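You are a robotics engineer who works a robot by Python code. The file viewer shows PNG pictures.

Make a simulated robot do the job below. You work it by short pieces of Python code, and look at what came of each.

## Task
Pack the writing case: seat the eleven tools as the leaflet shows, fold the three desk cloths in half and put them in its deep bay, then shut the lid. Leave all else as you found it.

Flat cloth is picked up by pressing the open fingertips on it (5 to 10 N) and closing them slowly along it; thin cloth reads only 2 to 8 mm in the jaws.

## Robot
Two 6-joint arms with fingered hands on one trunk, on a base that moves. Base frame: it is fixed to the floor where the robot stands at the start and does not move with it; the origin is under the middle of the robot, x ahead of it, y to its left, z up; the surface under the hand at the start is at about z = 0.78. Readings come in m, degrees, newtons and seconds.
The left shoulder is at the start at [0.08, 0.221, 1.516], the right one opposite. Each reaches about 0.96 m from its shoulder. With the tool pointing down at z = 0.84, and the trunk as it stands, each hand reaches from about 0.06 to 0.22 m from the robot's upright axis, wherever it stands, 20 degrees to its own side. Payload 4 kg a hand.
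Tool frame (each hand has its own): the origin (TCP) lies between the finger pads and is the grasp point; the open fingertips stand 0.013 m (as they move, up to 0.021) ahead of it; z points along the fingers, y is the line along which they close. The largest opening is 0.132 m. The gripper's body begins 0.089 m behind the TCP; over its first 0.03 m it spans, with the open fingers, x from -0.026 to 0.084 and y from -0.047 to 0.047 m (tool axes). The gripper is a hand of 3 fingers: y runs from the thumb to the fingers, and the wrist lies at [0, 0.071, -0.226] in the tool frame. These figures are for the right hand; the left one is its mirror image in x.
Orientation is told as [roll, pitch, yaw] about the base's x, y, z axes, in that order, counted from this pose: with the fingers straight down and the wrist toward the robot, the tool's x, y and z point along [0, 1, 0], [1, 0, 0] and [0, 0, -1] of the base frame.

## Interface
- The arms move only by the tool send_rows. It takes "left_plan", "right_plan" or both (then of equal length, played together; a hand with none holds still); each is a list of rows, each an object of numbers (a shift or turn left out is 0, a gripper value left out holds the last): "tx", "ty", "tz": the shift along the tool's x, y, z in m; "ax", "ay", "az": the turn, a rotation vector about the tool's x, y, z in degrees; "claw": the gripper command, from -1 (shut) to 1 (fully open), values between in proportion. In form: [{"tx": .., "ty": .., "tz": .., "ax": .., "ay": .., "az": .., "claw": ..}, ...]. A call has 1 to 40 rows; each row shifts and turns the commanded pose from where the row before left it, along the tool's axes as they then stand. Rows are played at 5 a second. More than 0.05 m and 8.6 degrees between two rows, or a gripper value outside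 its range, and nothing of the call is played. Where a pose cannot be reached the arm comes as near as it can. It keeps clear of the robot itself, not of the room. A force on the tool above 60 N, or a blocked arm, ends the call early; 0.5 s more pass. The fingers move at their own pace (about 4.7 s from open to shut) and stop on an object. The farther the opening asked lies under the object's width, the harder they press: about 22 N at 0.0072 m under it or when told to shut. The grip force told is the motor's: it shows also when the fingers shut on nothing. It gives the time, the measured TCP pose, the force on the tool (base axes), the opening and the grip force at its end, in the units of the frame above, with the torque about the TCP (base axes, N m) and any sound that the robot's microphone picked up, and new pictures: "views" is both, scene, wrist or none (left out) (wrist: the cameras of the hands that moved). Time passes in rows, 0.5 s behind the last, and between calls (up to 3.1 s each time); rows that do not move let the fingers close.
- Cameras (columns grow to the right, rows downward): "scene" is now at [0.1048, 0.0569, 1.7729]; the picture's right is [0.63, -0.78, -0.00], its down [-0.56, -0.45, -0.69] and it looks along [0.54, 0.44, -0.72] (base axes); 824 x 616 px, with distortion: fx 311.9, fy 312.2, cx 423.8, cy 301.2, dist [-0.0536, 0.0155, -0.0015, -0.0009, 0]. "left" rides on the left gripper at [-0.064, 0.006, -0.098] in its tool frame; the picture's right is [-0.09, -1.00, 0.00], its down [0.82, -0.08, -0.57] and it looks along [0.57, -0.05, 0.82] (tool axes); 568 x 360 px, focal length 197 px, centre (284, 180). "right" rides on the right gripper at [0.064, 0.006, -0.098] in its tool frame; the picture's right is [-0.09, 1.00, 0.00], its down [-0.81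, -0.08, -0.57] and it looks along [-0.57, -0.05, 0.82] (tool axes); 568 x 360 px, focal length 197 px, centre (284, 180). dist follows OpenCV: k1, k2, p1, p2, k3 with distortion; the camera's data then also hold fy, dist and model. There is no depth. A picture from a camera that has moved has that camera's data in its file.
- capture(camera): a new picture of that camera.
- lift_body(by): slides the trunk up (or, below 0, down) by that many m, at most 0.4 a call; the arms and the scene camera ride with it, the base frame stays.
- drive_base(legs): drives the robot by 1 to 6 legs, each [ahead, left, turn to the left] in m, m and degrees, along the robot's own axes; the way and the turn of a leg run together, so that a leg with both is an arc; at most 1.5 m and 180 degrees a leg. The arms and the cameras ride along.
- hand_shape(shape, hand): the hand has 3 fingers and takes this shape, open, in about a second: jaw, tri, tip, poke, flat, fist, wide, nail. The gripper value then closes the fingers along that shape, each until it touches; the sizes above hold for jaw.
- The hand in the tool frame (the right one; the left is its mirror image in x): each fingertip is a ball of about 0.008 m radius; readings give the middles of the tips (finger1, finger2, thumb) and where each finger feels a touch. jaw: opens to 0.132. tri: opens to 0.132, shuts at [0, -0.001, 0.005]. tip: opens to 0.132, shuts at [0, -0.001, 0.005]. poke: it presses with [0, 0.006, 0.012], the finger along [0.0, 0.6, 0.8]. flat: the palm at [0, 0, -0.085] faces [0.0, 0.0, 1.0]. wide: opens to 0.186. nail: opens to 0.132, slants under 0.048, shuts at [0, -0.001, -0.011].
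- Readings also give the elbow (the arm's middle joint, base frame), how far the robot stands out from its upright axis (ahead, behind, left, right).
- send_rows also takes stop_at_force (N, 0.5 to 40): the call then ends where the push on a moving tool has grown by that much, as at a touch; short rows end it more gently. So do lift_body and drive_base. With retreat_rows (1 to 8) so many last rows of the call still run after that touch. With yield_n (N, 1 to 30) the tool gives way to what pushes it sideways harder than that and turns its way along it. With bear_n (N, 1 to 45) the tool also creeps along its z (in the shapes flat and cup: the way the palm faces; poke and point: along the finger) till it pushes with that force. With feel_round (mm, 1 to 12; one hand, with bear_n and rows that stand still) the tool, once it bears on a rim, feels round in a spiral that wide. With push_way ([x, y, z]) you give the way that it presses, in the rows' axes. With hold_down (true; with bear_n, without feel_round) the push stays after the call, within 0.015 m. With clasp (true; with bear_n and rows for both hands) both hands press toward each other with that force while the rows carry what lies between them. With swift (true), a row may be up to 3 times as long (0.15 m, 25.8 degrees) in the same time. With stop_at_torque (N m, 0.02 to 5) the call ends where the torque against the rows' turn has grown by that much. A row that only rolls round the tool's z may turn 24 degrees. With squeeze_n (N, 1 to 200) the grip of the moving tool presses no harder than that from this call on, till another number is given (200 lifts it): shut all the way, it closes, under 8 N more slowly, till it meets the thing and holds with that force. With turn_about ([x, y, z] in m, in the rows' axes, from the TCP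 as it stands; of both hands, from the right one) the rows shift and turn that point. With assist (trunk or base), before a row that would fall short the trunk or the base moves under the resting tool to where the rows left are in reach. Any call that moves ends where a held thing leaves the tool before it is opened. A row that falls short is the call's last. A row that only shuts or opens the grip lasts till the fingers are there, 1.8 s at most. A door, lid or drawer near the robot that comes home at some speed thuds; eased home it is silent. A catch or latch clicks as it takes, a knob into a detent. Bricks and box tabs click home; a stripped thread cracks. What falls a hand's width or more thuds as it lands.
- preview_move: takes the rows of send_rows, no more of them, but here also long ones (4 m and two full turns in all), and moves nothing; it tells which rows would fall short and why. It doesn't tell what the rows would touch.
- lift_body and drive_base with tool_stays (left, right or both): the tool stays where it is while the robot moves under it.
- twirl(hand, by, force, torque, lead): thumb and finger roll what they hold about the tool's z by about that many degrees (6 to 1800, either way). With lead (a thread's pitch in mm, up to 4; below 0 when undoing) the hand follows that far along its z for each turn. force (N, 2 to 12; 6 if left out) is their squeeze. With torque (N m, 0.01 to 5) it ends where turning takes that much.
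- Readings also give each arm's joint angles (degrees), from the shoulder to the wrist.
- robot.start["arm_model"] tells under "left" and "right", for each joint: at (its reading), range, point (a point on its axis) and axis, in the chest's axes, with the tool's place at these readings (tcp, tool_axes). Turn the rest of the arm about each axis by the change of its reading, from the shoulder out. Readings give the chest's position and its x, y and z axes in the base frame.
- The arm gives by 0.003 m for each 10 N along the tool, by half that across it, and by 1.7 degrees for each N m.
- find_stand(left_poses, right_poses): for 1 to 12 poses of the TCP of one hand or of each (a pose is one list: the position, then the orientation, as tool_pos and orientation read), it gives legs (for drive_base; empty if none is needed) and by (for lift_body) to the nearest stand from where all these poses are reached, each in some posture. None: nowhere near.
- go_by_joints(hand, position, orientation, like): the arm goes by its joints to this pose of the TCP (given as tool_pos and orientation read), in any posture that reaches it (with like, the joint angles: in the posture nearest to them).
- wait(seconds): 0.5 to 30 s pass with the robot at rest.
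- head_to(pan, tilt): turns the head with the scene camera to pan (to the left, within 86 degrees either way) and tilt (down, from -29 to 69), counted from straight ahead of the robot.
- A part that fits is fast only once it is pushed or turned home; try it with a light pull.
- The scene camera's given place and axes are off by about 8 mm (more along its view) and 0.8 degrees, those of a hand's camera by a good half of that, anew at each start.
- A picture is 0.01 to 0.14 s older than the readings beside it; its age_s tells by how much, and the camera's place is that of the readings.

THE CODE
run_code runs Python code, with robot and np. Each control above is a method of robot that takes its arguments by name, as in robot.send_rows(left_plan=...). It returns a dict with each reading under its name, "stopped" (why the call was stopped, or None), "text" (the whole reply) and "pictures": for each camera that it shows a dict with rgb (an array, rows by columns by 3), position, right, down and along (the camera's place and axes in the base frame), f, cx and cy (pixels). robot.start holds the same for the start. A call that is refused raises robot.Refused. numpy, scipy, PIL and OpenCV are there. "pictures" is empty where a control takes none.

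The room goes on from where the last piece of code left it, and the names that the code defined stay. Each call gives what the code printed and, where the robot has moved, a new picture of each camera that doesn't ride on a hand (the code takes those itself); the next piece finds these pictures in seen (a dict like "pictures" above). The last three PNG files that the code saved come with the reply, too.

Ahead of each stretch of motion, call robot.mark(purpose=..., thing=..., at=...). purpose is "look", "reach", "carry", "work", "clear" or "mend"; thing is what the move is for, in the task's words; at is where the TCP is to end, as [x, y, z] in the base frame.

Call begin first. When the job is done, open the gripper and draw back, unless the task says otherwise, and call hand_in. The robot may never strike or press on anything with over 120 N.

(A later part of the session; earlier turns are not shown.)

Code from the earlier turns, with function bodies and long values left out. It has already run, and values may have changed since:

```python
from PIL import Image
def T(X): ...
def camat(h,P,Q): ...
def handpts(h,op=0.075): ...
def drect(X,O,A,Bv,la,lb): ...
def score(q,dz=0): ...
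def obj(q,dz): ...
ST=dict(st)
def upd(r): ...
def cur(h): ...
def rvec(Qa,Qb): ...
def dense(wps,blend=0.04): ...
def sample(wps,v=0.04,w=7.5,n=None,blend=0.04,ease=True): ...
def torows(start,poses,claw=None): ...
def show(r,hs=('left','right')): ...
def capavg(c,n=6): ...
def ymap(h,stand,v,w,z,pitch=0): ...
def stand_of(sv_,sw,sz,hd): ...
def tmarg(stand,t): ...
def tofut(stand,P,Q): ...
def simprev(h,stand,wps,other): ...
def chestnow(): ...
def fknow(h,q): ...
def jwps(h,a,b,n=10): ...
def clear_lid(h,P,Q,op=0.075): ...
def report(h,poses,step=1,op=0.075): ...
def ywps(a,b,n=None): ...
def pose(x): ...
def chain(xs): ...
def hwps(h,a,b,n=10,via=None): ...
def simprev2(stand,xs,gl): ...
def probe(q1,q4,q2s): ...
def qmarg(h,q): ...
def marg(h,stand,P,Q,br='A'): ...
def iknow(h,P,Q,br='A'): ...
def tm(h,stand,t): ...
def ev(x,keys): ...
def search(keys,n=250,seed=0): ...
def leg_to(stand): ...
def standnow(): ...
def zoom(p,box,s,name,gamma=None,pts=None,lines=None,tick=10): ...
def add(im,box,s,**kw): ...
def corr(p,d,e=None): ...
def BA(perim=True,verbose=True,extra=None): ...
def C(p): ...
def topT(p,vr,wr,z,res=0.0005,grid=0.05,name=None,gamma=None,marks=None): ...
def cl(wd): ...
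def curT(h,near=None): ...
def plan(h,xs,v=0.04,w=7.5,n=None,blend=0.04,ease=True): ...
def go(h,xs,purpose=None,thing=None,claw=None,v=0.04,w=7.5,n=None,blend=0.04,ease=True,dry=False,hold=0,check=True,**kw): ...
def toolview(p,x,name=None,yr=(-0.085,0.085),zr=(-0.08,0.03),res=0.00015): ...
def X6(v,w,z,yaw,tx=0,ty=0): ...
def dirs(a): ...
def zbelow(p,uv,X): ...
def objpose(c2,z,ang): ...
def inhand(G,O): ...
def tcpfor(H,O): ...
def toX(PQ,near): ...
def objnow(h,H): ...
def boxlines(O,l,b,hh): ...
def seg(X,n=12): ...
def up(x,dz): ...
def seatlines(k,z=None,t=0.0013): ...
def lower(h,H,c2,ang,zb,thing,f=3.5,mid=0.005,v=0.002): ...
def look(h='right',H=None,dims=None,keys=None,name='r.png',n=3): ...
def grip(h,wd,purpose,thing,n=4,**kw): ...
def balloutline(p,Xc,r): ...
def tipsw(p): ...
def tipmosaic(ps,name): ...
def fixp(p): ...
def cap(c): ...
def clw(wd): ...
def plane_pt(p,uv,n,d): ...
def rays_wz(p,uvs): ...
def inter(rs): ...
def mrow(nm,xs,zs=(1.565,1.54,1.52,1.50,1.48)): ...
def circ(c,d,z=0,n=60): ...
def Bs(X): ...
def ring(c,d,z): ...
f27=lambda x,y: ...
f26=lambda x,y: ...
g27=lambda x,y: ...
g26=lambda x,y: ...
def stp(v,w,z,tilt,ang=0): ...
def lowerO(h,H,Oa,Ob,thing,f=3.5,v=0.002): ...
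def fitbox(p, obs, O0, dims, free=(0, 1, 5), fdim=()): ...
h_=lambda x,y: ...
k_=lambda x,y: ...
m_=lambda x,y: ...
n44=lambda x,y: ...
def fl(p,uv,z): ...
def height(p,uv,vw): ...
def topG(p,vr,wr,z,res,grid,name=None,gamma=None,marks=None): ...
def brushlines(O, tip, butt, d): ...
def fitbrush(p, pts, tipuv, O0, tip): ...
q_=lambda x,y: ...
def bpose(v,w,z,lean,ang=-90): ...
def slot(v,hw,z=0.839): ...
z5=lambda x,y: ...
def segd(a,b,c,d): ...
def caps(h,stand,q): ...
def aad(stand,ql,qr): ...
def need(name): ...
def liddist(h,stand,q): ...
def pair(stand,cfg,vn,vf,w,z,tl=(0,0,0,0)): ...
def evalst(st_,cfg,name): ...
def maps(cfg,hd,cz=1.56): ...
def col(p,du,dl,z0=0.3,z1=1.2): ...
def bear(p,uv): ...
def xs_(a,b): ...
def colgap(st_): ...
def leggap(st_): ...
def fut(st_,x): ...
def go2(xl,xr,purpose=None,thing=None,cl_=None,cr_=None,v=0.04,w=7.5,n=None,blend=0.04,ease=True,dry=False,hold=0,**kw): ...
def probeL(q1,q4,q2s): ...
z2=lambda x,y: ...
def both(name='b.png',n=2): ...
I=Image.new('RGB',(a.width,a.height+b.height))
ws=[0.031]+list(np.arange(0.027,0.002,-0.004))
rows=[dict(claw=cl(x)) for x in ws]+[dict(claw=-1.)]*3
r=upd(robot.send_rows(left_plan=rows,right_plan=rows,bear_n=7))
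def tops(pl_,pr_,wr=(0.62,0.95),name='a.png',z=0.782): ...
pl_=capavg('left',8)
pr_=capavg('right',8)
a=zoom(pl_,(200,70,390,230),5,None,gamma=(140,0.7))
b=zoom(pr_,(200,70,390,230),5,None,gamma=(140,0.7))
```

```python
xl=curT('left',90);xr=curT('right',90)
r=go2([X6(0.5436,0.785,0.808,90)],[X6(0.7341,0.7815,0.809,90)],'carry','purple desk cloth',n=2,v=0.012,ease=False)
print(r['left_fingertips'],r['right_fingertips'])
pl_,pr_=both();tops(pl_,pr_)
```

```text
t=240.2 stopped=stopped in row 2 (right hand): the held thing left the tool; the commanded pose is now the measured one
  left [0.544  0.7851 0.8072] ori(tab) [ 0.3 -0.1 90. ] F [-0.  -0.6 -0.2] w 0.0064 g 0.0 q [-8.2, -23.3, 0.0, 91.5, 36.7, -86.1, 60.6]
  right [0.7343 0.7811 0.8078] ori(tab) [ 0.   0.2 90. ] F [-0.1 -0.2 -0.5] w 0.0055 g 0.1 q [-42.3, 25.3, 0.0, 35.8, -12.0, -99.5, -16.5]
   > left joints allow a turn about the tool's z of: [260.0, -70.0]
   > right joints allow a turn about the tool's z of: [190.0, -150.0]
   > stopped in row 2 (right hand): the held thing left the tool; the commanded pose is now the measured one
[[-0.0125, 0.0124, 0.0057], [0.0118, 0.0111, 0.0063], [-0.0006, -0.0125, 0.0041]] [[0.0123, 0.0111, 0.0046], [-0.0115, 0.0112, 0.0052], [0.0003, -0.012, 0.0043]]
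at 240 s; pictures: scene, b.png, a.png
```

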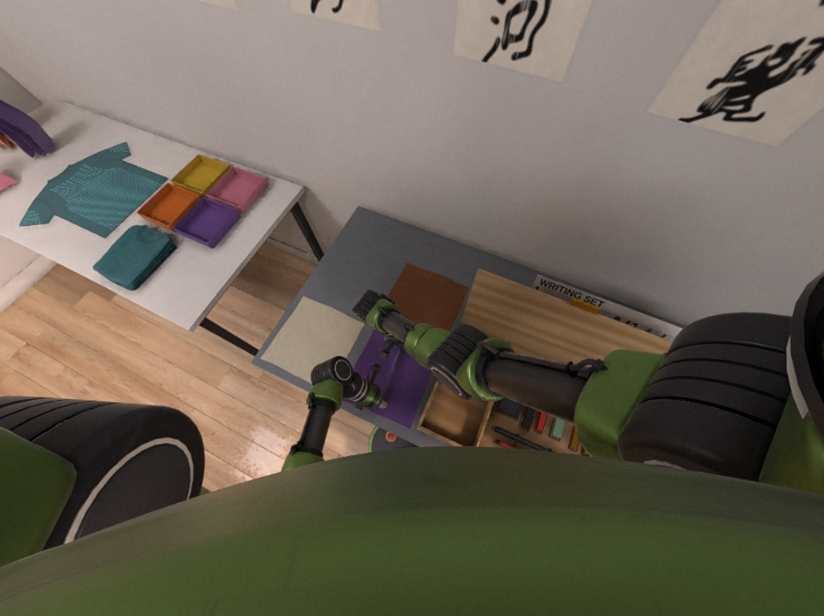

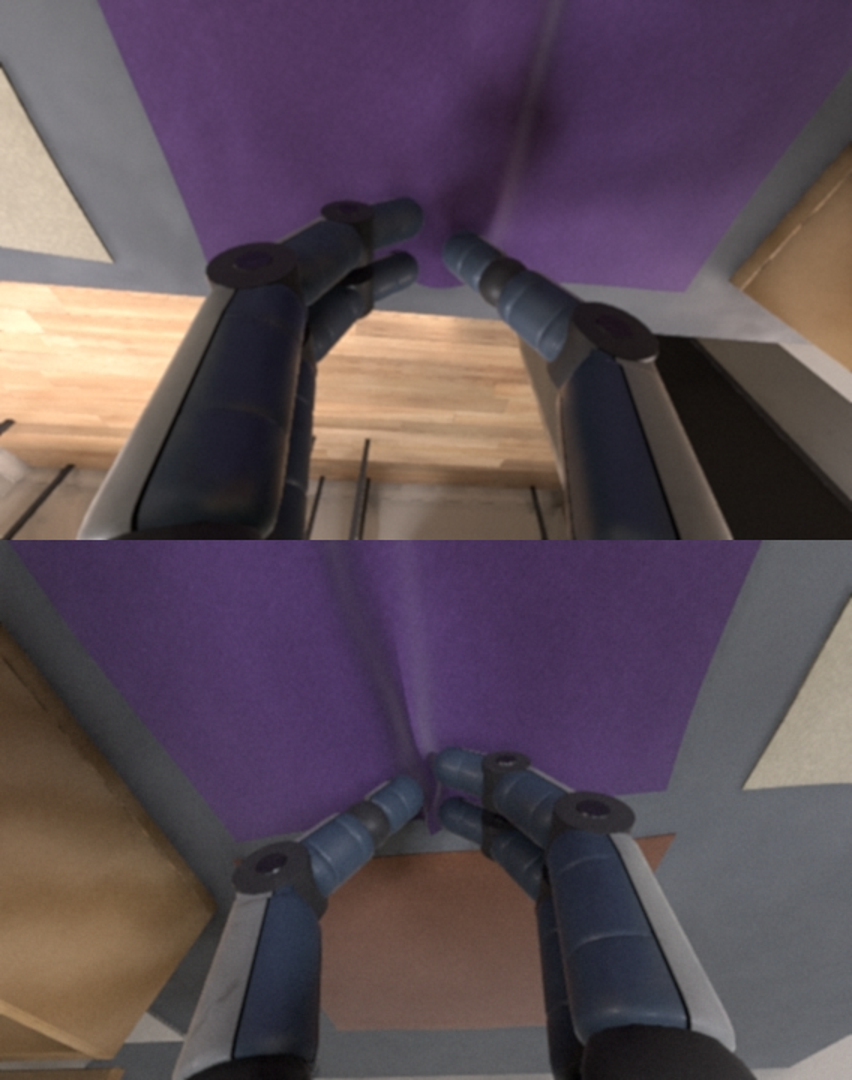

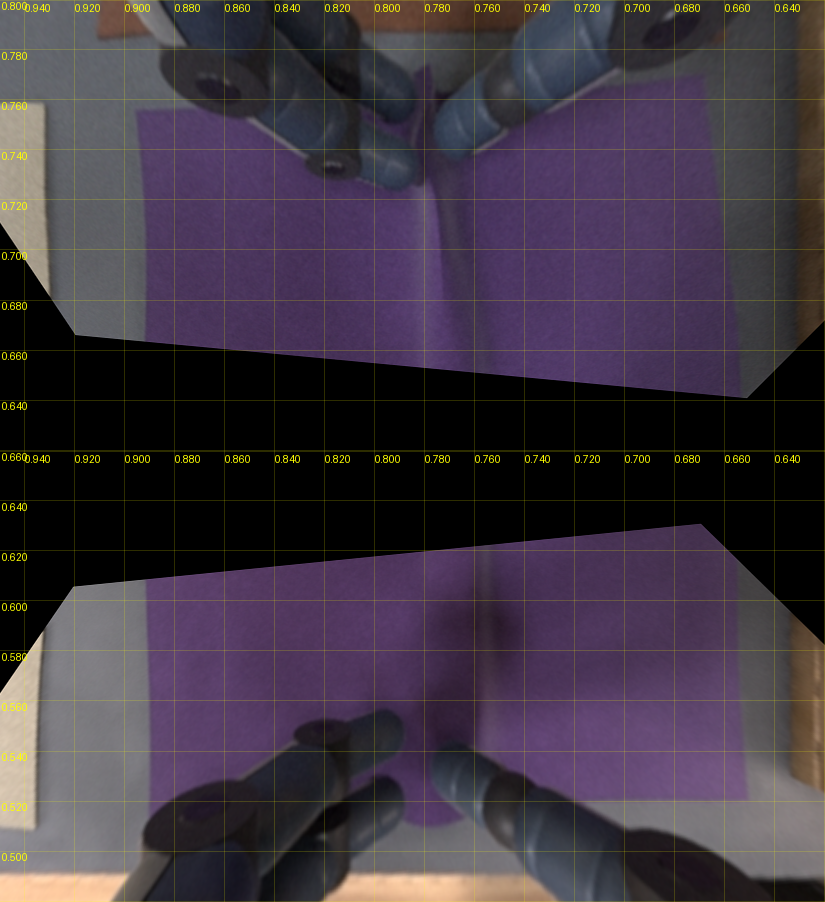

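```python
tq=lambda h:T(np.array(ST[h+'_wrist_torque'])).round(3)
print('zero',tq('left'),tq('right'))
xl=[X6(0.5436,0.776,0.808,90,0,1),X6(0.5436,0.7715,0.804,90,0,1.3),X6(0.5436,0.7715,0.7965,90,0,1.3)]
xr=[X6(0.7341,0.780,0.808,90,0,1),X6(0.7341,0.7795,0.804,90,0,1.3),X6(0.7341,0.7795,0.7965,90,0,1.3)]
r=go2(xl,xr,'mend','purple desk cloth',cl_=cl(0.06),cr_=cl(0.06),n=10,blend=0.004)
print(r['left_fingertips'],r['right_fingertips'],tq('left'),tq('right'))
robot.mark(purpose='work',thing='purple desk cloth',at=[float(x) for x in cur('right')[0]])
rows=[dict(tz=0.)]*5
r=upd(robot.send_rows(left_plan=rows,right_plan=rows,bear_n=9));show(r)
print(r['left_fingertips'],r['right_fingertips'],tq('left'),tq('right'))
pl_,pr_=both();tops(pl_,pr_)
```

```text
zero [ 0.098 -0.052 -0.01 ] [ 0.011 -0.026  0.   ]
t=242.8 stopped=None
  left [0.5431 0.7717 0.7962] ori(tab) [ 1.1 -0.3 90. ] F [0.  0.1 0.6] w 0.0586 g 0.0 q [-12.5, -22.8, 0.0, 89.2, 37.7, -82.6, 63.1]
  right [0.734  0.7799 0.7964] ori(tab) [ 1.5 -0.1 90. ] F [ 0.2 -0.5  0. ] w 0.0594 g 0.1 q [-41.6, 28.1, 0.0, 28.7, -11.2, -95.2, -16.9]
   > left joints allow a turn about the tool's z of: [260.0, -70.0]
   > right joints allow a turn about the tool's z of: [200.0, -150.0]
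[[-0.0125, 0.0378, 0.0054], [0.0121, 0.0381, 0.0047], [0.0005, -0.0381, 0.0054]] [[0.0117, 0.0382, 0.0051], [-0.0127, 0.0387, 0.0048], [-0.0002, -0.039, 0.004]] [ 0.01 -0.08  0.01] [0.088 0.028 0.   ]
t=244.4 stopped=None
  left [0.5432 0.7717 0.7947] ori(tab) [ 1.4 -0.3 90. ] F [-1.   1.1  7.4] w 0.0597 g 0.0 q [-12.4, -22.4, 0.0, 88.5, 37.7, -82.7, 63.2]
  right [0.7339 0.7815 0.7948] ori(tab) [ 1.2 -0.5 90. ] F [-0.5 -2.3  9.3] w 0.0589 g 0.0 q [-41.6, 28.9, 0.0, 26.9, -11.2, -93.8, -16.6]
   > left_mean force: [-1.23, 0.26, 7.35]
   > right_mean force: [0.61, -1.28, 8.35]
   > left joints allow a turn about the tool's z of: [260.0, -70.0]
   > right joints allow a turn about the tool's z of: [200.0, -150.0]
[[-0.0124, 0.0376, 0.0051], [0.0121, 0.0381, 0.0047], [0.0007, -0.0398, 0.0036]] [[0.0124, 0.0377, 0.0067], [-0.0114, 0.0375, 0.0048], [-0.0002, -0.039, 0.004]] [ 0.157 -0.066  0.   ] [ 0.402 -0.179  0.01 ]
at 244 s; pictures: scene, b.png, a.png
```

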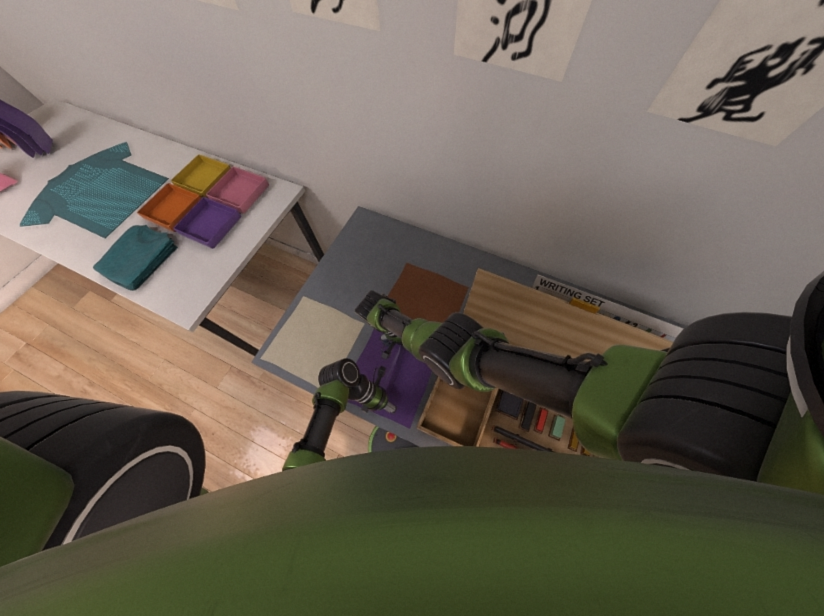

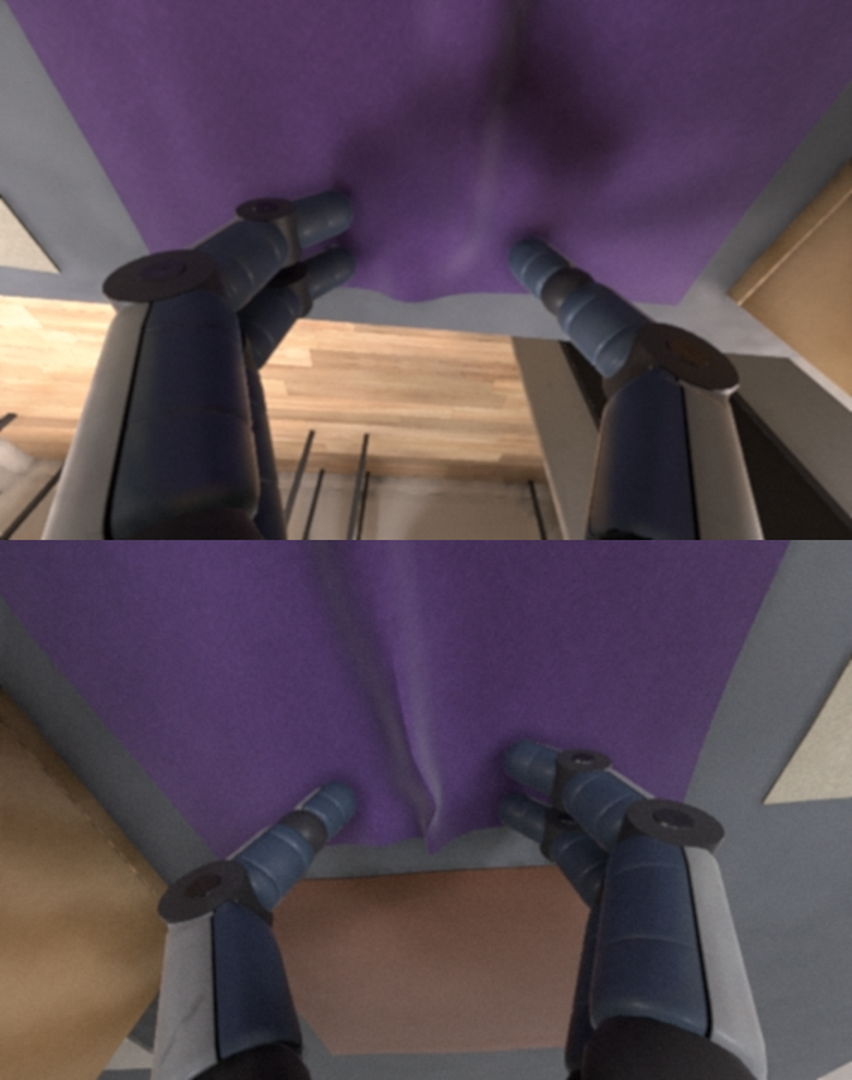

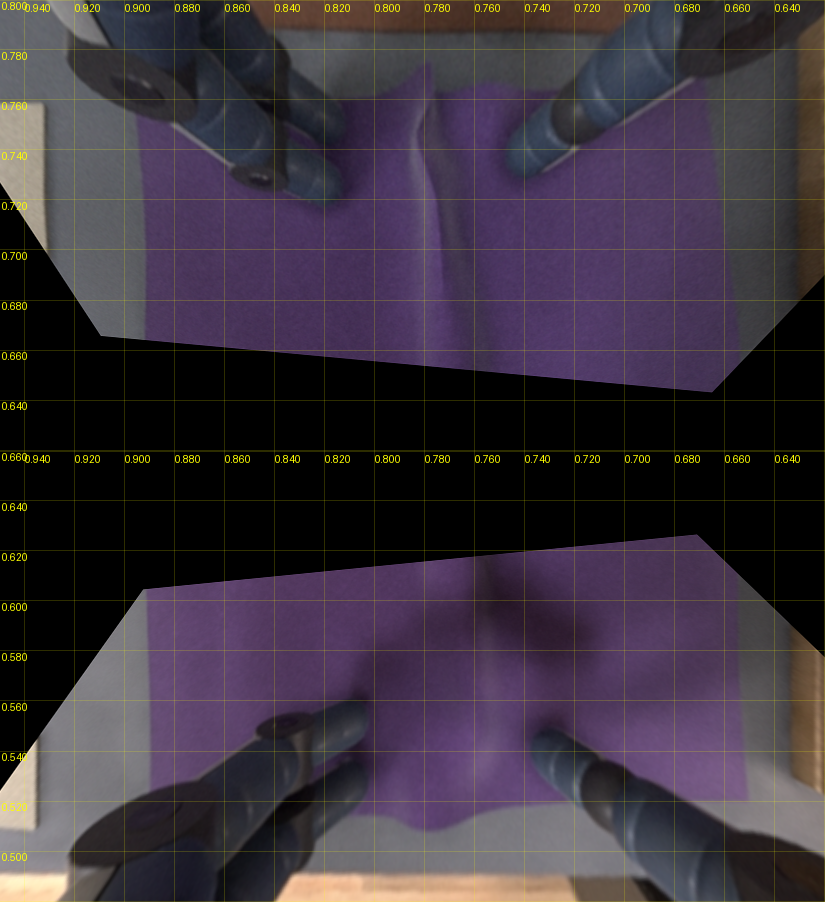

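```python
for h in ('left','right'):
    P,Q=cur(h)
    print(h,[T(P+Q@np.array(t)).round(4) for t in [[.012,.038,.005],[-.012,.038,.005],[0,-.039,.004]]])
r=robot.capture(camera='left');print(r.keys());print(r['text'][:1500])
```

```text
left [array([0.531 , 0.8097, 0.7902]), array([0.555 , 0.8097, 0.7896]), array([0.5431, 0.7327, 0.7905])]
right [array([0.7218, 0.8195, 0.7904]), array([0.7458, 0.8195, 0.7899]), array([0.7339, 0.7425, 0.7905])]
dict_keys(['stopped', 'text', 'taken', 'pictures'])
taken
at 244 s; pictures: none, as the robot has not moved
```

```python
print(X6(0.5,0.7,0.8,90,0,1.3),curT('left',90),curT('right',90))
```

```text
[ 0.5  0.7  0.8 90.   1.3  0. ] [ 0.54316441  0.77166415  0.7947     90.00732972  1.40001918  0.29991045] [ 0.7339399   0.78150503  0.7948     90.01047148  1.20004568  0.49989034]
at 244 s; pictures: none, as the robot has not moved
```

```python
robot.mark(purpose='work',thing='purple desk cloth',at=[float(x) for x in cur('right')[0]])
r=upd(robot.send_rows(left_plan=[dict(ax=-1.0,ay=-0.65,tz=0.0006)]*2,right_plan=[dict(ax=-1.0,ay=-0.65,tz=0.0003)]*2));show(r)
print(curT('left',90).round(4),curT('right',90).round(4),tq('left'),tq('right'))
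rows=[dict(claw=cl(x)) for x in np.arange(0.056,0.029,-0.004)]
r=upd(robot.send_rows(left_plan=rows,right_plan=rows));show(r)
print(r['left_fingertips'],r['right_fingertips'],tq('left'),tq('right'))
pl_,pr_=both();tops(pl_,pr_)
```

```text
t=245.4 stopped=None
  left [0.543  0.7707 0.7948] ori(tab) [-0.  -1.4 89.8] F [-2.3  1.9 11.6] w 0.0597 g 0.1 q [-13.7, -23.5, 0.0, 89.5, 37.5, -80.6, 63.1]
  right [0.7336 0.7801 0.795 ] ori(tab) [-0.2 -1.7 90. ] F [ 1.  -0.8  7.6] w 0.0618 g 0.1 q [-42.1, 25.2, 0.0, 33.7, -11.7, -95.4, -16.0]
   > right_touch: [-, -, [0.0003, -0.0422, 0.0135]]
   > left joints allow a turn about the tool's z of: [260.0, -70.0]
   > right joints allow a turn about the tool's z of: [200.0, -150.0]
[ 0.543   0.7707  0.7948 89.7999 -0.0049  1.4   ] [ 0.7336  0.7801  0.795  89.9941 -0.2001  1.7   ] [-0.435  0.074 -0.13 ] [-0.115 -0.017  0.04 ]
t=247.1 stopped=stopped in row 1 (left hand): the held thing left the tool; the commanded pose is now the measured one
  left [0.5446 0.7722 0.796 ] ori(tab) [-0.1 -0.9 89.7] F [-1.8  2.8  5. ] w 0.0557 g 0.1 q [-13.0, -23.3, 0.0, 89.7, 37.6, -81.3, 62.5]
  right [0.7341 0.7837 0.7957] ori(tab) [-0.1 -1.8 90. ] F [-0.6  0.5  3.4] w 0.0615 g 0.0 q [-42.1, 25.7, 0.0, 33.2, -11.5, -95.3, -16.0]
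   > left_mean force: [-1.39, -1.01, 10.38]
   > right_mean force: [0.42, -0.22, 5.28]
   > right_touch: [-, -, [0.0004, -0.0459, 0.0138]]
   > left joints allow a turn about the tool's z of: [260.0, -70.0]
   > right joints allow a turn about the tool's z of: [200.0, -150.0]
   > stopped in row 1 (left hand): the held thing left the tool; the commanded pose is now the measured one
[[-0.0126, 0.0358, 0.0051], [0.0115, 0.0352, 0.0052], [-0.0003, -0.038, 0.0054]] [[0.0115, 0.0344, 0.0057], [-0.0119, 0.0363, 0.0049], [0.0005, -0.0417, 0.0049]] [-0.135  0.013 -0.08 ] [ 0.152  0.001 -0.02 ]
at 247 s; pictures: scene, b.png, a.png
```

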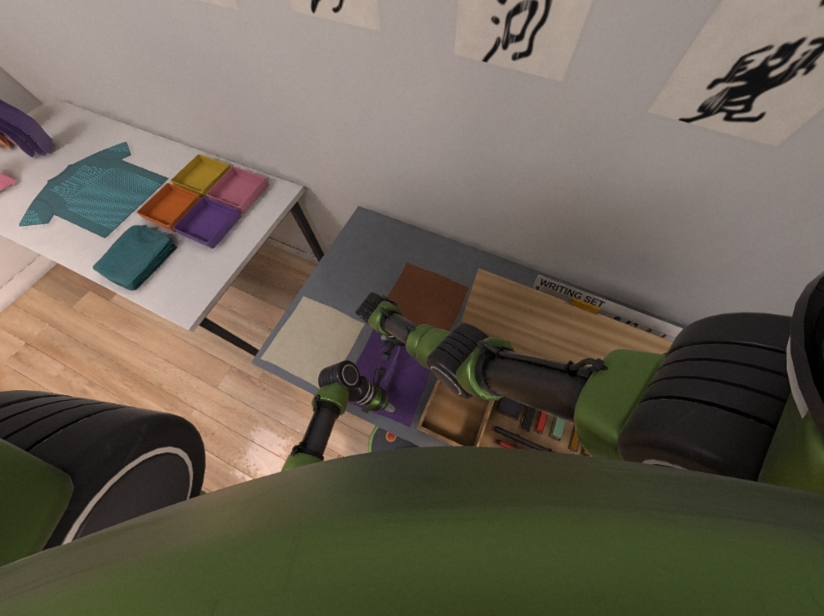

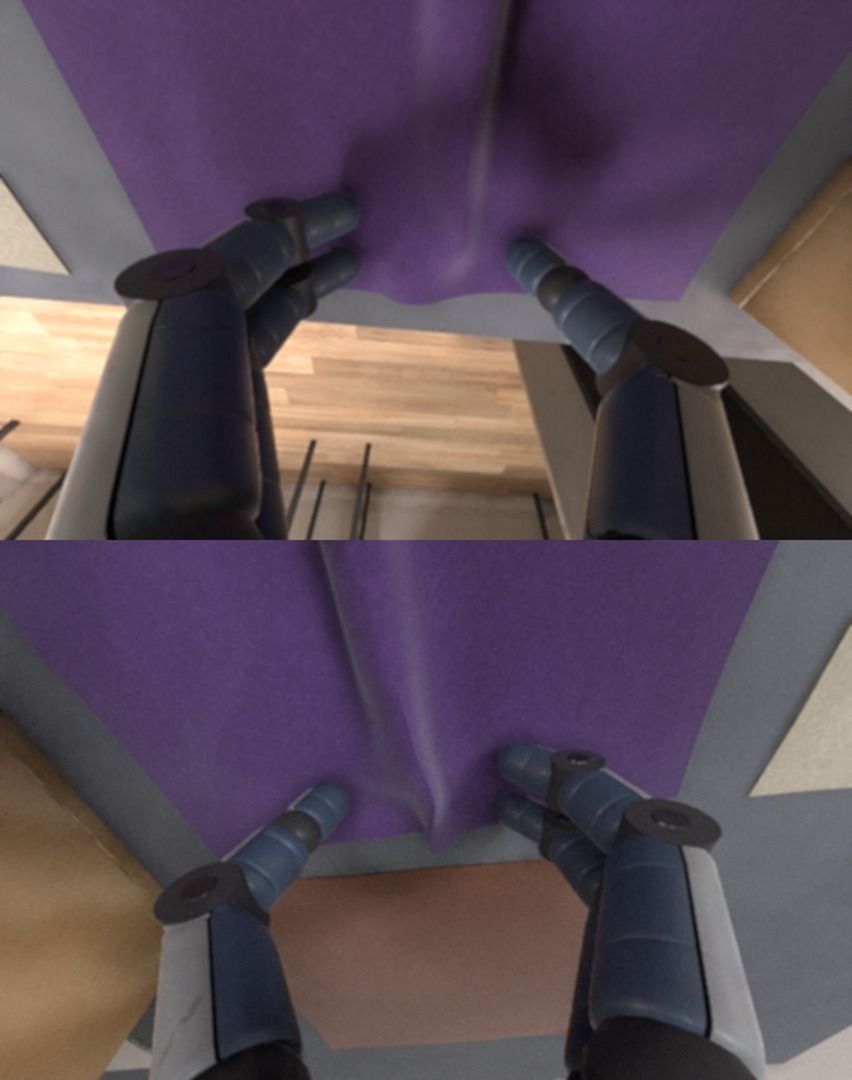

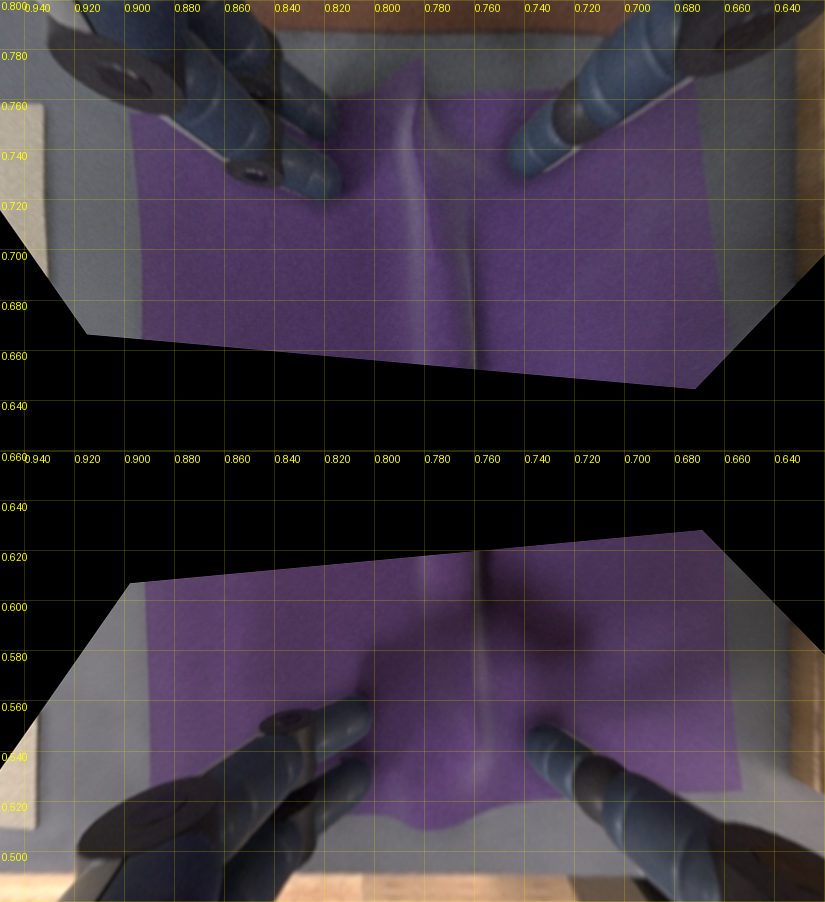

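```python
def pinch(hs=('left','right'),F=6,n=12,thing='desk cloth',tries=5):
    robot.mark(purpose='work',thing=thing,at=[float(x) for x in cur(hs[-1])[0]])
    for k in range(tries):
        wmax=max(ST[h+'_gripper_width'] for h in hs)
        m=int(np.clip(np.ceil(wmax/0.028/0.2)+1,2,n))
        r=upd(robot.send_rows(**{h+'_plan':[dict(claw=-1.)]*m for h in hs},bear_n=F))
        print(k,m,'t',r['clock'],r['stopped'])
        for h in hs: print('  ',h,curT(h,90).round(4),'F',T(np.array(r[h+'_wrist_force'])).round(1),'w',r[h+'_gripper_width'],'g',r[h+'_grasp_force'],r[h+'_fingertips'])
        if all(r[h+'_grasp_force']>8 and r[h+'_gripper_width']<0.012 for h in hs) or not r['stopped']: break
    return r
r=pinch(thing='purple desk cloth')
pl_,pr_=both();tops(pl_,pr_)
```

```text
0 12 t 253.0 None
   left [ 0.5442  0.7708  0.7921 89.8961 -0.202   1.0996] F [ 0.8 -2.   6. ] w 0.009 g 22.1 [[-0.0113, -0.0061, 0.0018], [0.0121, -0.0021, -0.0004], [0.0001, -0.0161, 0.0011]]
   right [ 0.7344  0.7844  0.7955 89.9962 -0.1001  2.2   ] F [-0.7  2.   5.8] w 0.0 g 21.7 [[0.0121, 0.0015, 0.0042], [-0.012, 0.0001, 0.0055], [0.0005, -0.0114, 0.0034]]
at 253 s; pictures: scene, b.png, a.png
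```

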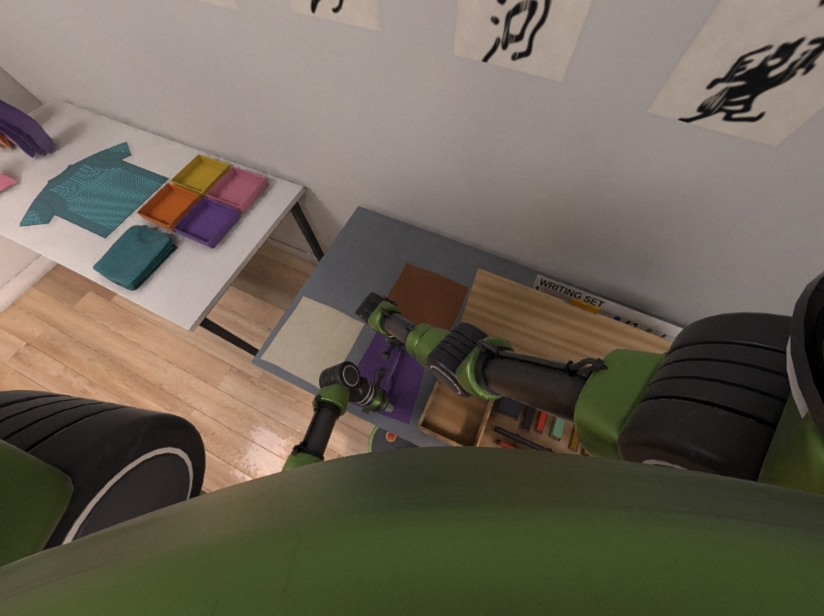

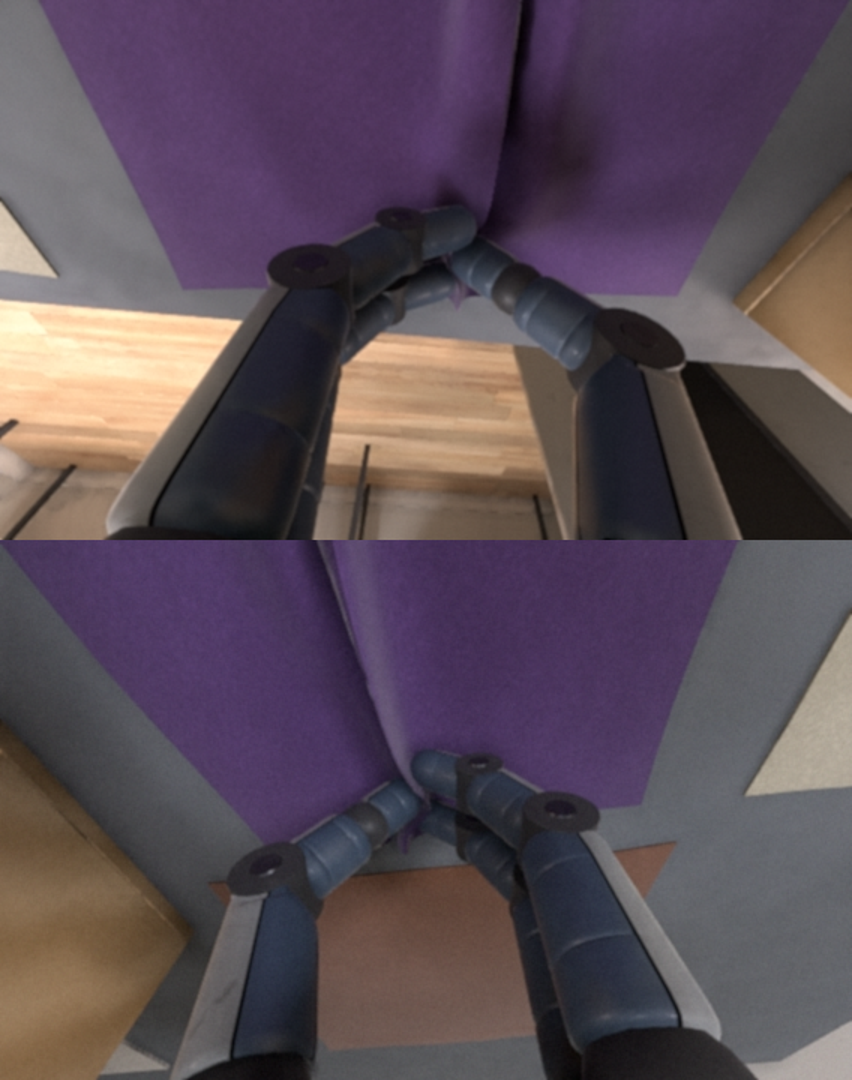

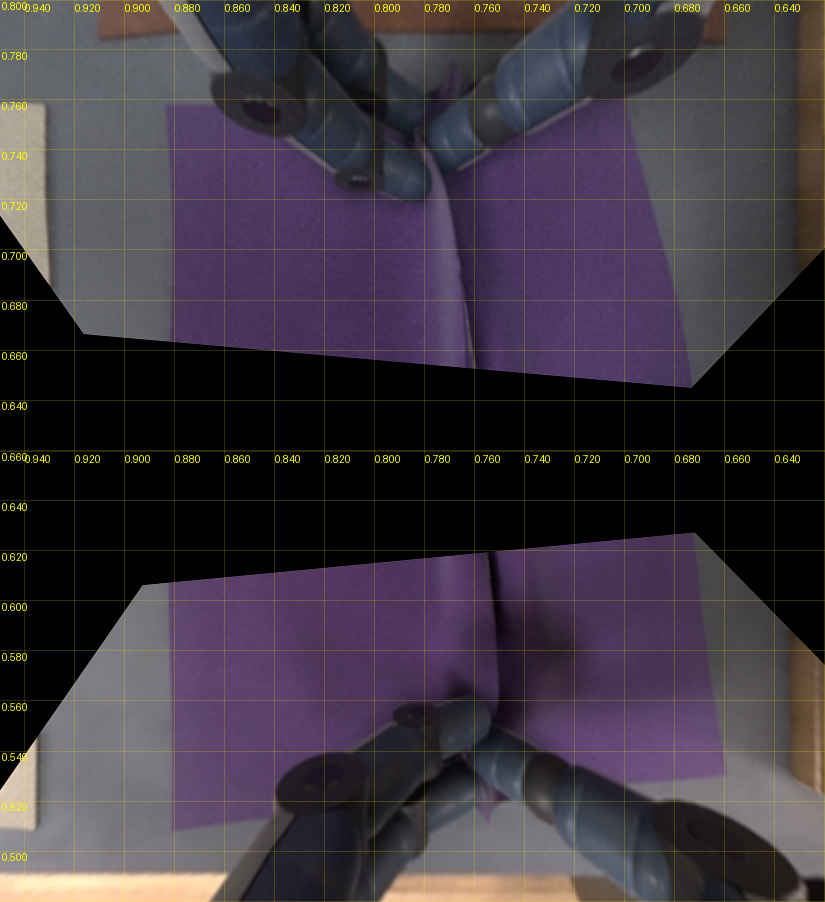

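```python
r=go2([(0.5442,0.7708,0.825,90,0,3)],[(0.7344,0.779,0.827,90,0,3)],'carry','purple desk cloth',cl_=-1.,cr_=-1.,n=4,v=0.012)
print(r['left_fingertips'],r['right_fingertips'])
pl_,pr_=both();tops(pl_,pr_)
```

```text
t=255.1 stopped=None
  left [0.5443 0.7714 0.8222] ori(tab) [ 0.2 -3.  89.8] F [-0.  -0.3 -0.5] w 0.0087 g 21.8 q [-15.6, -25.6, 0.0, 96.3, 36.0, -82.6, 67.8]
  right [0.7338 0.7769 0.8254] ori(tab) [-0.2 -2.6 90. ] F [-0.2 -0.6 -0.7] w 0.0 g 22.1 q [-41.9, 18.4, 0.0, 50.9, -12.0, -104.7, -18.2]
   > left joints allow a turn about the tool's z of: [260.0, -60.0]
   > right joints allow a turn about the tool's z of: [200.0, -150.0]
[[-0.0113, -0.0061, 0.0018], [0.0121, -0.0021, -0.0004], [0.0001, -0.0161, 0.0011]] [[0.0121, 0.0015, 0.0042], [-0.012, 0.0001, 0.0055], [0.0005, -0.0114, 0.0034]]
at 255 s; pictures: scene, b.png, a.png
```

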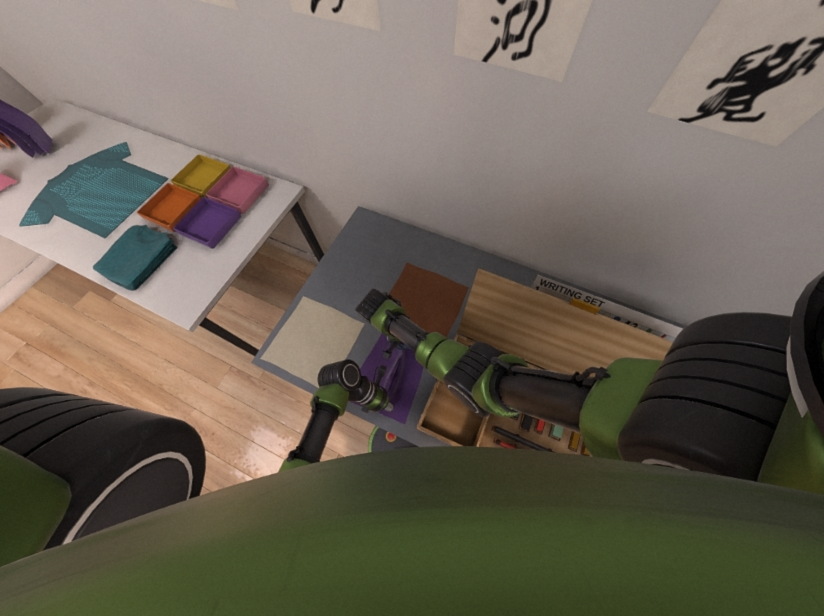

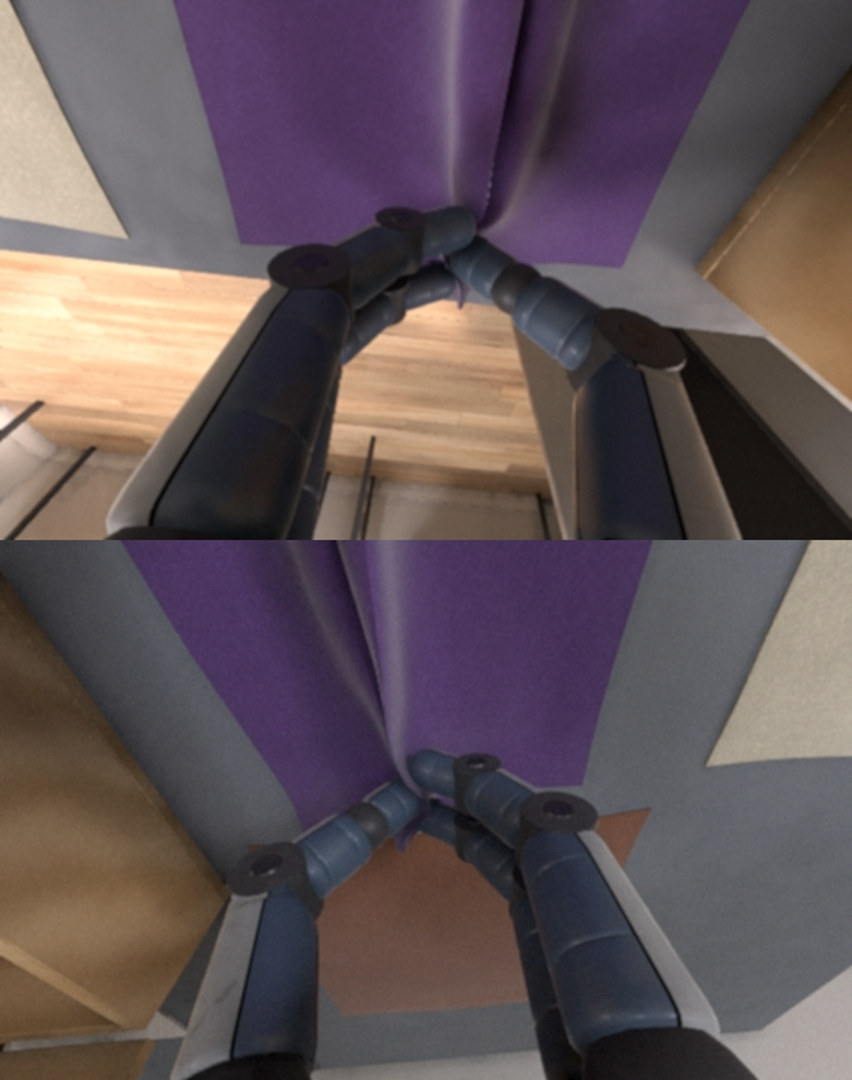

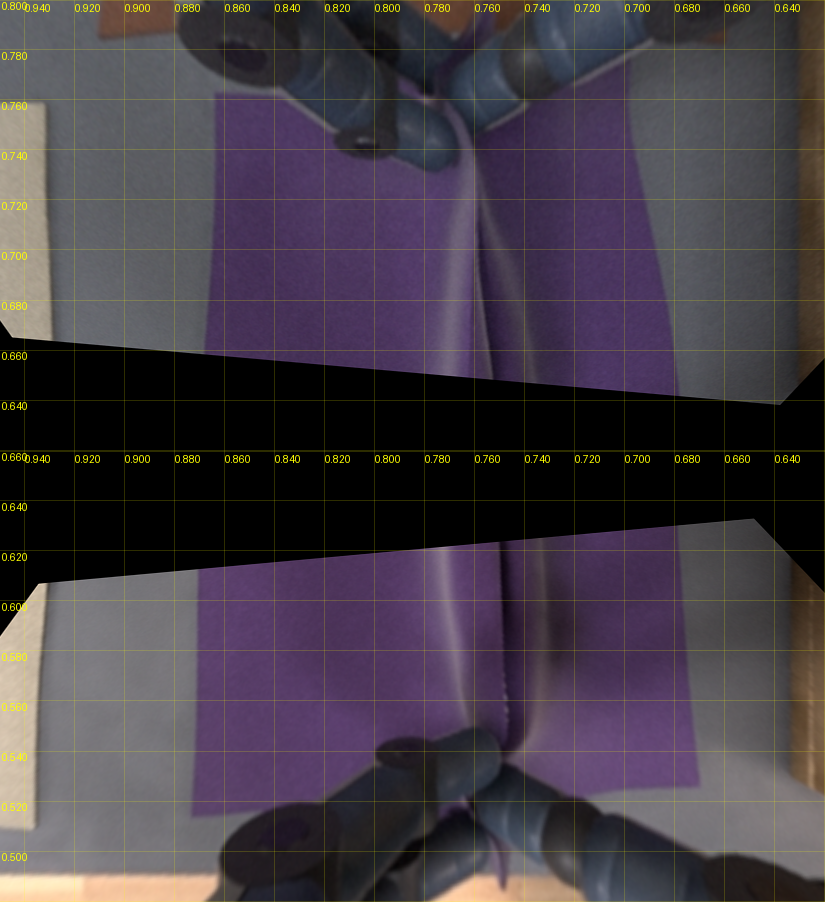

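```python
xl=[(0.548,0.768,0.875,90,0,12),(0.572,0.745,0.925,90,0,22),(0.58,0.69,0.925,90,0,22)]
xr=[(0.738,0.772,0.875,90,0,12),(0.762,0.745,0.925,90,0,22),(0.77,0.69,0.925,90,0,22)]
_=go2(xl,xr,v=0.025,dry=True,blend=0.02)
xl2=xl+[(0.58,0.62,0.915,90,0,22),(0.58,0.56,0.865,90,0,15),(0.58,0.535,0.825,90,0,10),(0.58,0.514,0.81,90,0,8)]
xr2=xr+[(0.77,0.62,0.915,90,0,22),(0.77,0.56,0.865,90,0,15),(0.77,0.535,0.825,90,0,10),(0.77,0.514,0.81,90,0,8)]
_=go2(xl2,xr2,v=0.025,dry=True,blend=0.02)
```

```text
0 L [0.545 0.771 0.832] [90.  0.  5.] m33 | R [0.735 0.776 0.835] [90. -0.  4.] m8 aa 0.017 lid 0.121
1 L [0.546 0.77  0.85 ] [90.  0.  8.] m34 | R [0.736 0.774 0.853] [90. -0.  8.] m7 aa 0.018 lid 0.119
2 L [0.548 0.768 0.872] [90.  0. 11.] m34 | R [0.739 0.771 0.874] [90. -0. 12.] m6 aa 0.018 lid 0.114
3 L [0.556 0.761 0.891] [90. -0. 15.] m34 | R [0.746 0.762 0.893] [90.  0. 16.] m5 aa 0.019 lid 0.098
4 L [0.565 0.752 0.91 ] [90. -0. 19.] m32 | R [0.755 0.753 0.91 ] [90.  0. 19.] m6 aa 0.018 lid 0.083
5 L [0.573 0.739 0.924] [90.  0. 22.] m31 | R [0.763 0.739 0.924] [90.  0. 22.] m6 aa 0.018 lid 0.068
6 L [0.576 0.717 0.925] [90. -0. 22.] m31 | R [0.766 0.717 0.925] [90. -0. 22.] m7 aa 0.018 lid 0.058
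7 L [0.579 0.7   0.925] [90.  0. 22.] m32 | R [0.769 0.7   0.925] [90.  0. 22.] m7 aa 0.018 lid 0.052
8 L [0.58  0.69  0.925] [90.  0. 22.] m32 | R [0.77  0.69  0.925] [90.  0. 22.] m7 aa 0.018 lid 0.050
9 every row is in reach
left fingertips at the last pose, as now bent (base frame): [[0.282, 0.86, 0.921], [0.259, 0.853, 0.924], [0.275, 0.847, 0.918]]
right fingertips at the last pose, as now bent (base frame): [[0.432, 0.931, 0.92], [0.455, 0.94, 0.919], [0.448, 0.925, 0.917]]
0 L [0.545 0.771 0.833] [90.  0.  5.] m33 | R [0.735 0.776 0.836] [90. -0.  5.] m8 aa 0.017 lid 0.121
1 L [0.546 0.769 0.853] [90.  0.  8.] m34 | R [0.736 0.774 0.856] [90. -0.  8.] m6 aa 0.018 lid 0.118
2 L [0.55  0.766 0.878] [90.  0. 13.] m34 | R [0.741 0.769 0.88 ] [90. -0. 13.] m5 aa 0.019 lid 0.110
3 L [0.559 0.757 0.899] [90.  0. 17.] m33 | R [0.75  0.758 0.9  ] [90. -0. 17.] m5 aa 0.019 lid 0.092
4 L [0.569 0.747 0.919] [90.  0. 21.] m31 | R [0.76  0.747 0.92 ] [90.  0. 21.] m6 aa 0.018 lid 0.075
5 L [0.575 0.725 0.925] [90. -0. 22.] m31 | R [0.765 0.724 0.925] [90. -0. 22.] m6 aa 0.018 lid 0.061
6 L [0.578 0.7   0.925] [90. -0. 22.] m32 | R [0.769 0.699 0.925] [90. -0. 22.] m7 aa 0.018 lid 0.052
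7 L [0.58  0.675 0.923] [90. -0. 22.] m33 | R [0.77  0.675 0.923] [90. -0. 22.] m8 aa 0.018 lid 0.049
8 L [0.58  0.65  0.919] [90. -0. 22.] m34 | R [0.77  0.65  0.919] [90. -0. 22.] m9 aa 0.018 lid 0.048
9 L [0.58  0.626 0.916] [90. -0. 22.] m35 | R [0.77  0.625 0.915] [90.  0. 22.] m11 aa 0.018 lid 0.047
10 L [0.58  0.605 0.902] [90.  0. 20.] m35 | R [0.77  0.605 0.902] [90.  0. 20.] m13 aa 0.018 lid 0.045
11 L [0.58  0.586 0.886] [90. -0. 18.] m33 | R [0.77  0.586 0.886] [90.  0. 18.] m14 aa 0.018 lid 0.041
12 L [0.58  0.567 0.87 ] [90.  0. 16.] m32 | R [0.77  0.566 0.87 ] [90.  0. 16.] m16 aa 0.018 lid 0.038
13 L [0.58  0.551 0.851] [90.  0. 13.] m31 | R [0.77  0.551 0.851] [90.  0. 13.] m18 aa 0.018 lid 0.034
14 L [0.58  0.538 0.83 ] [90.  0. 11.] m31 | R [0.77  0.538 0.83 ] [90.  0. 11.] m20 aa 0.018 lid 0.029
15 L [0.58  0.523 0.816] [90.  0.  9.] m30 | R [0.77  0.523 0.816] [90.  0.  9.] m21 aa 0.018 lid 0.026
16 L [0.58  0.514 0.81 ] [90.  0.  8.] m29 | R [0.77  0.514 0.81 ] [90.  0.  8.] m22 aa 0.018 lid 0.025
17 every row is in reach
left fingertips at the last pose, as now bent (base frame): [[0.351, 0.698, 0.806], [0.328, 0.691, 0.808], [0.344, 0.684, 0.805]]
right fingertips at the last pose, as now bent (base frame): [[0.5, 0.768, 0.803], [0.523, 0.777, 0.803], [0.516, 0.762, 0.803]]
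at 255 s; pictures: scene
```

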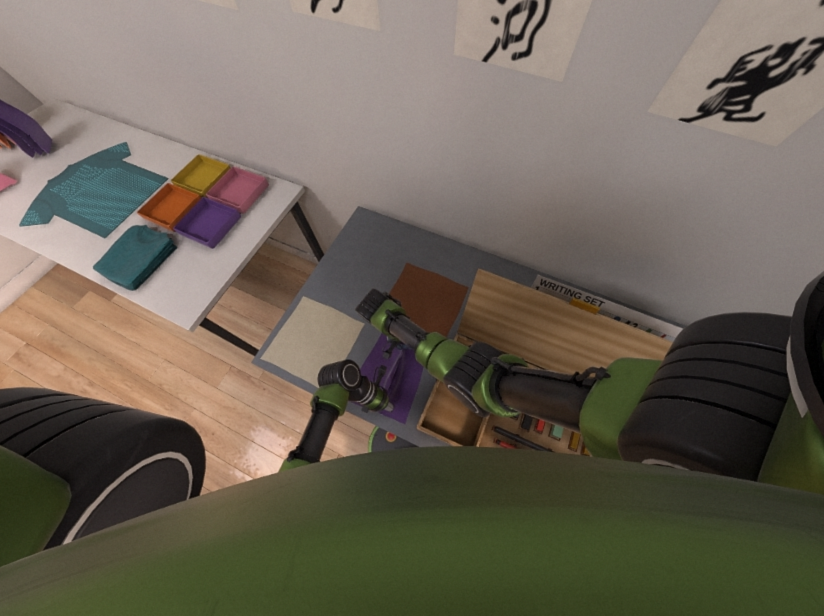

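```python
xl=[(0.548,0.768,0.875,90,0,12),(0.570,0.750,0.925,90,0,22),(0.579,0.705,0.925,90,0,22)]
xr=[(0.739,0.769,0.875,90,0,12),(0.761,0.745,0.927,90,0,22),(0.77,0.70,0.927,90,0,22)]
r=go2(xl,xr,'carry','purple desk cloth',cl_=-1.,cr_=-1.,v=0.02,blend=0.02)
print(r['left_fingertips'],r['right_fingertips'])
pl_,pr_=both();ps=capavg('scene',4);zoom(ps,(320,270,520,470),5,'a.png',gamma=(200,0.8))
```

```text
t=257.9 stopped=None
  left [0.5794 0.7037 0.9249] ori(tab) [ -0.1 -22.2  90.2] F [ 0.7  0.1 -0.3] w 0.0087 g 21.7 q [-55.1, -22.3, 0.0, 113.2, 15.9, -83.0, 115.3]
  right [0.7709 0.6992 0.9264] ori(tab) [  0.3 -22.3  89.8] F [-1.3 -0.9 -0.1] w 0.0 g 22.1 q [-26.7, -7.0, 0.0, 100.7, -10.2, -108.3, -36.1]
   > left joints allow a turn about the tool's z of: [50.0, -40.0]
   > right joints allow a turn about the tool's z of: [30.0, -120.0]
[[-0.0113, -0.0061, 0.0018], [0.0121, -0.0021, -0.0004], [0.0001, -0.0161, 0.0011]] [[0.0121, 0.0003, 0.0039], [-0.012, 0.0001, 0.0055], [0.0005, -0.0114, 0.0034]]
at 258 s; pictures: scene, b.png, a.png
```

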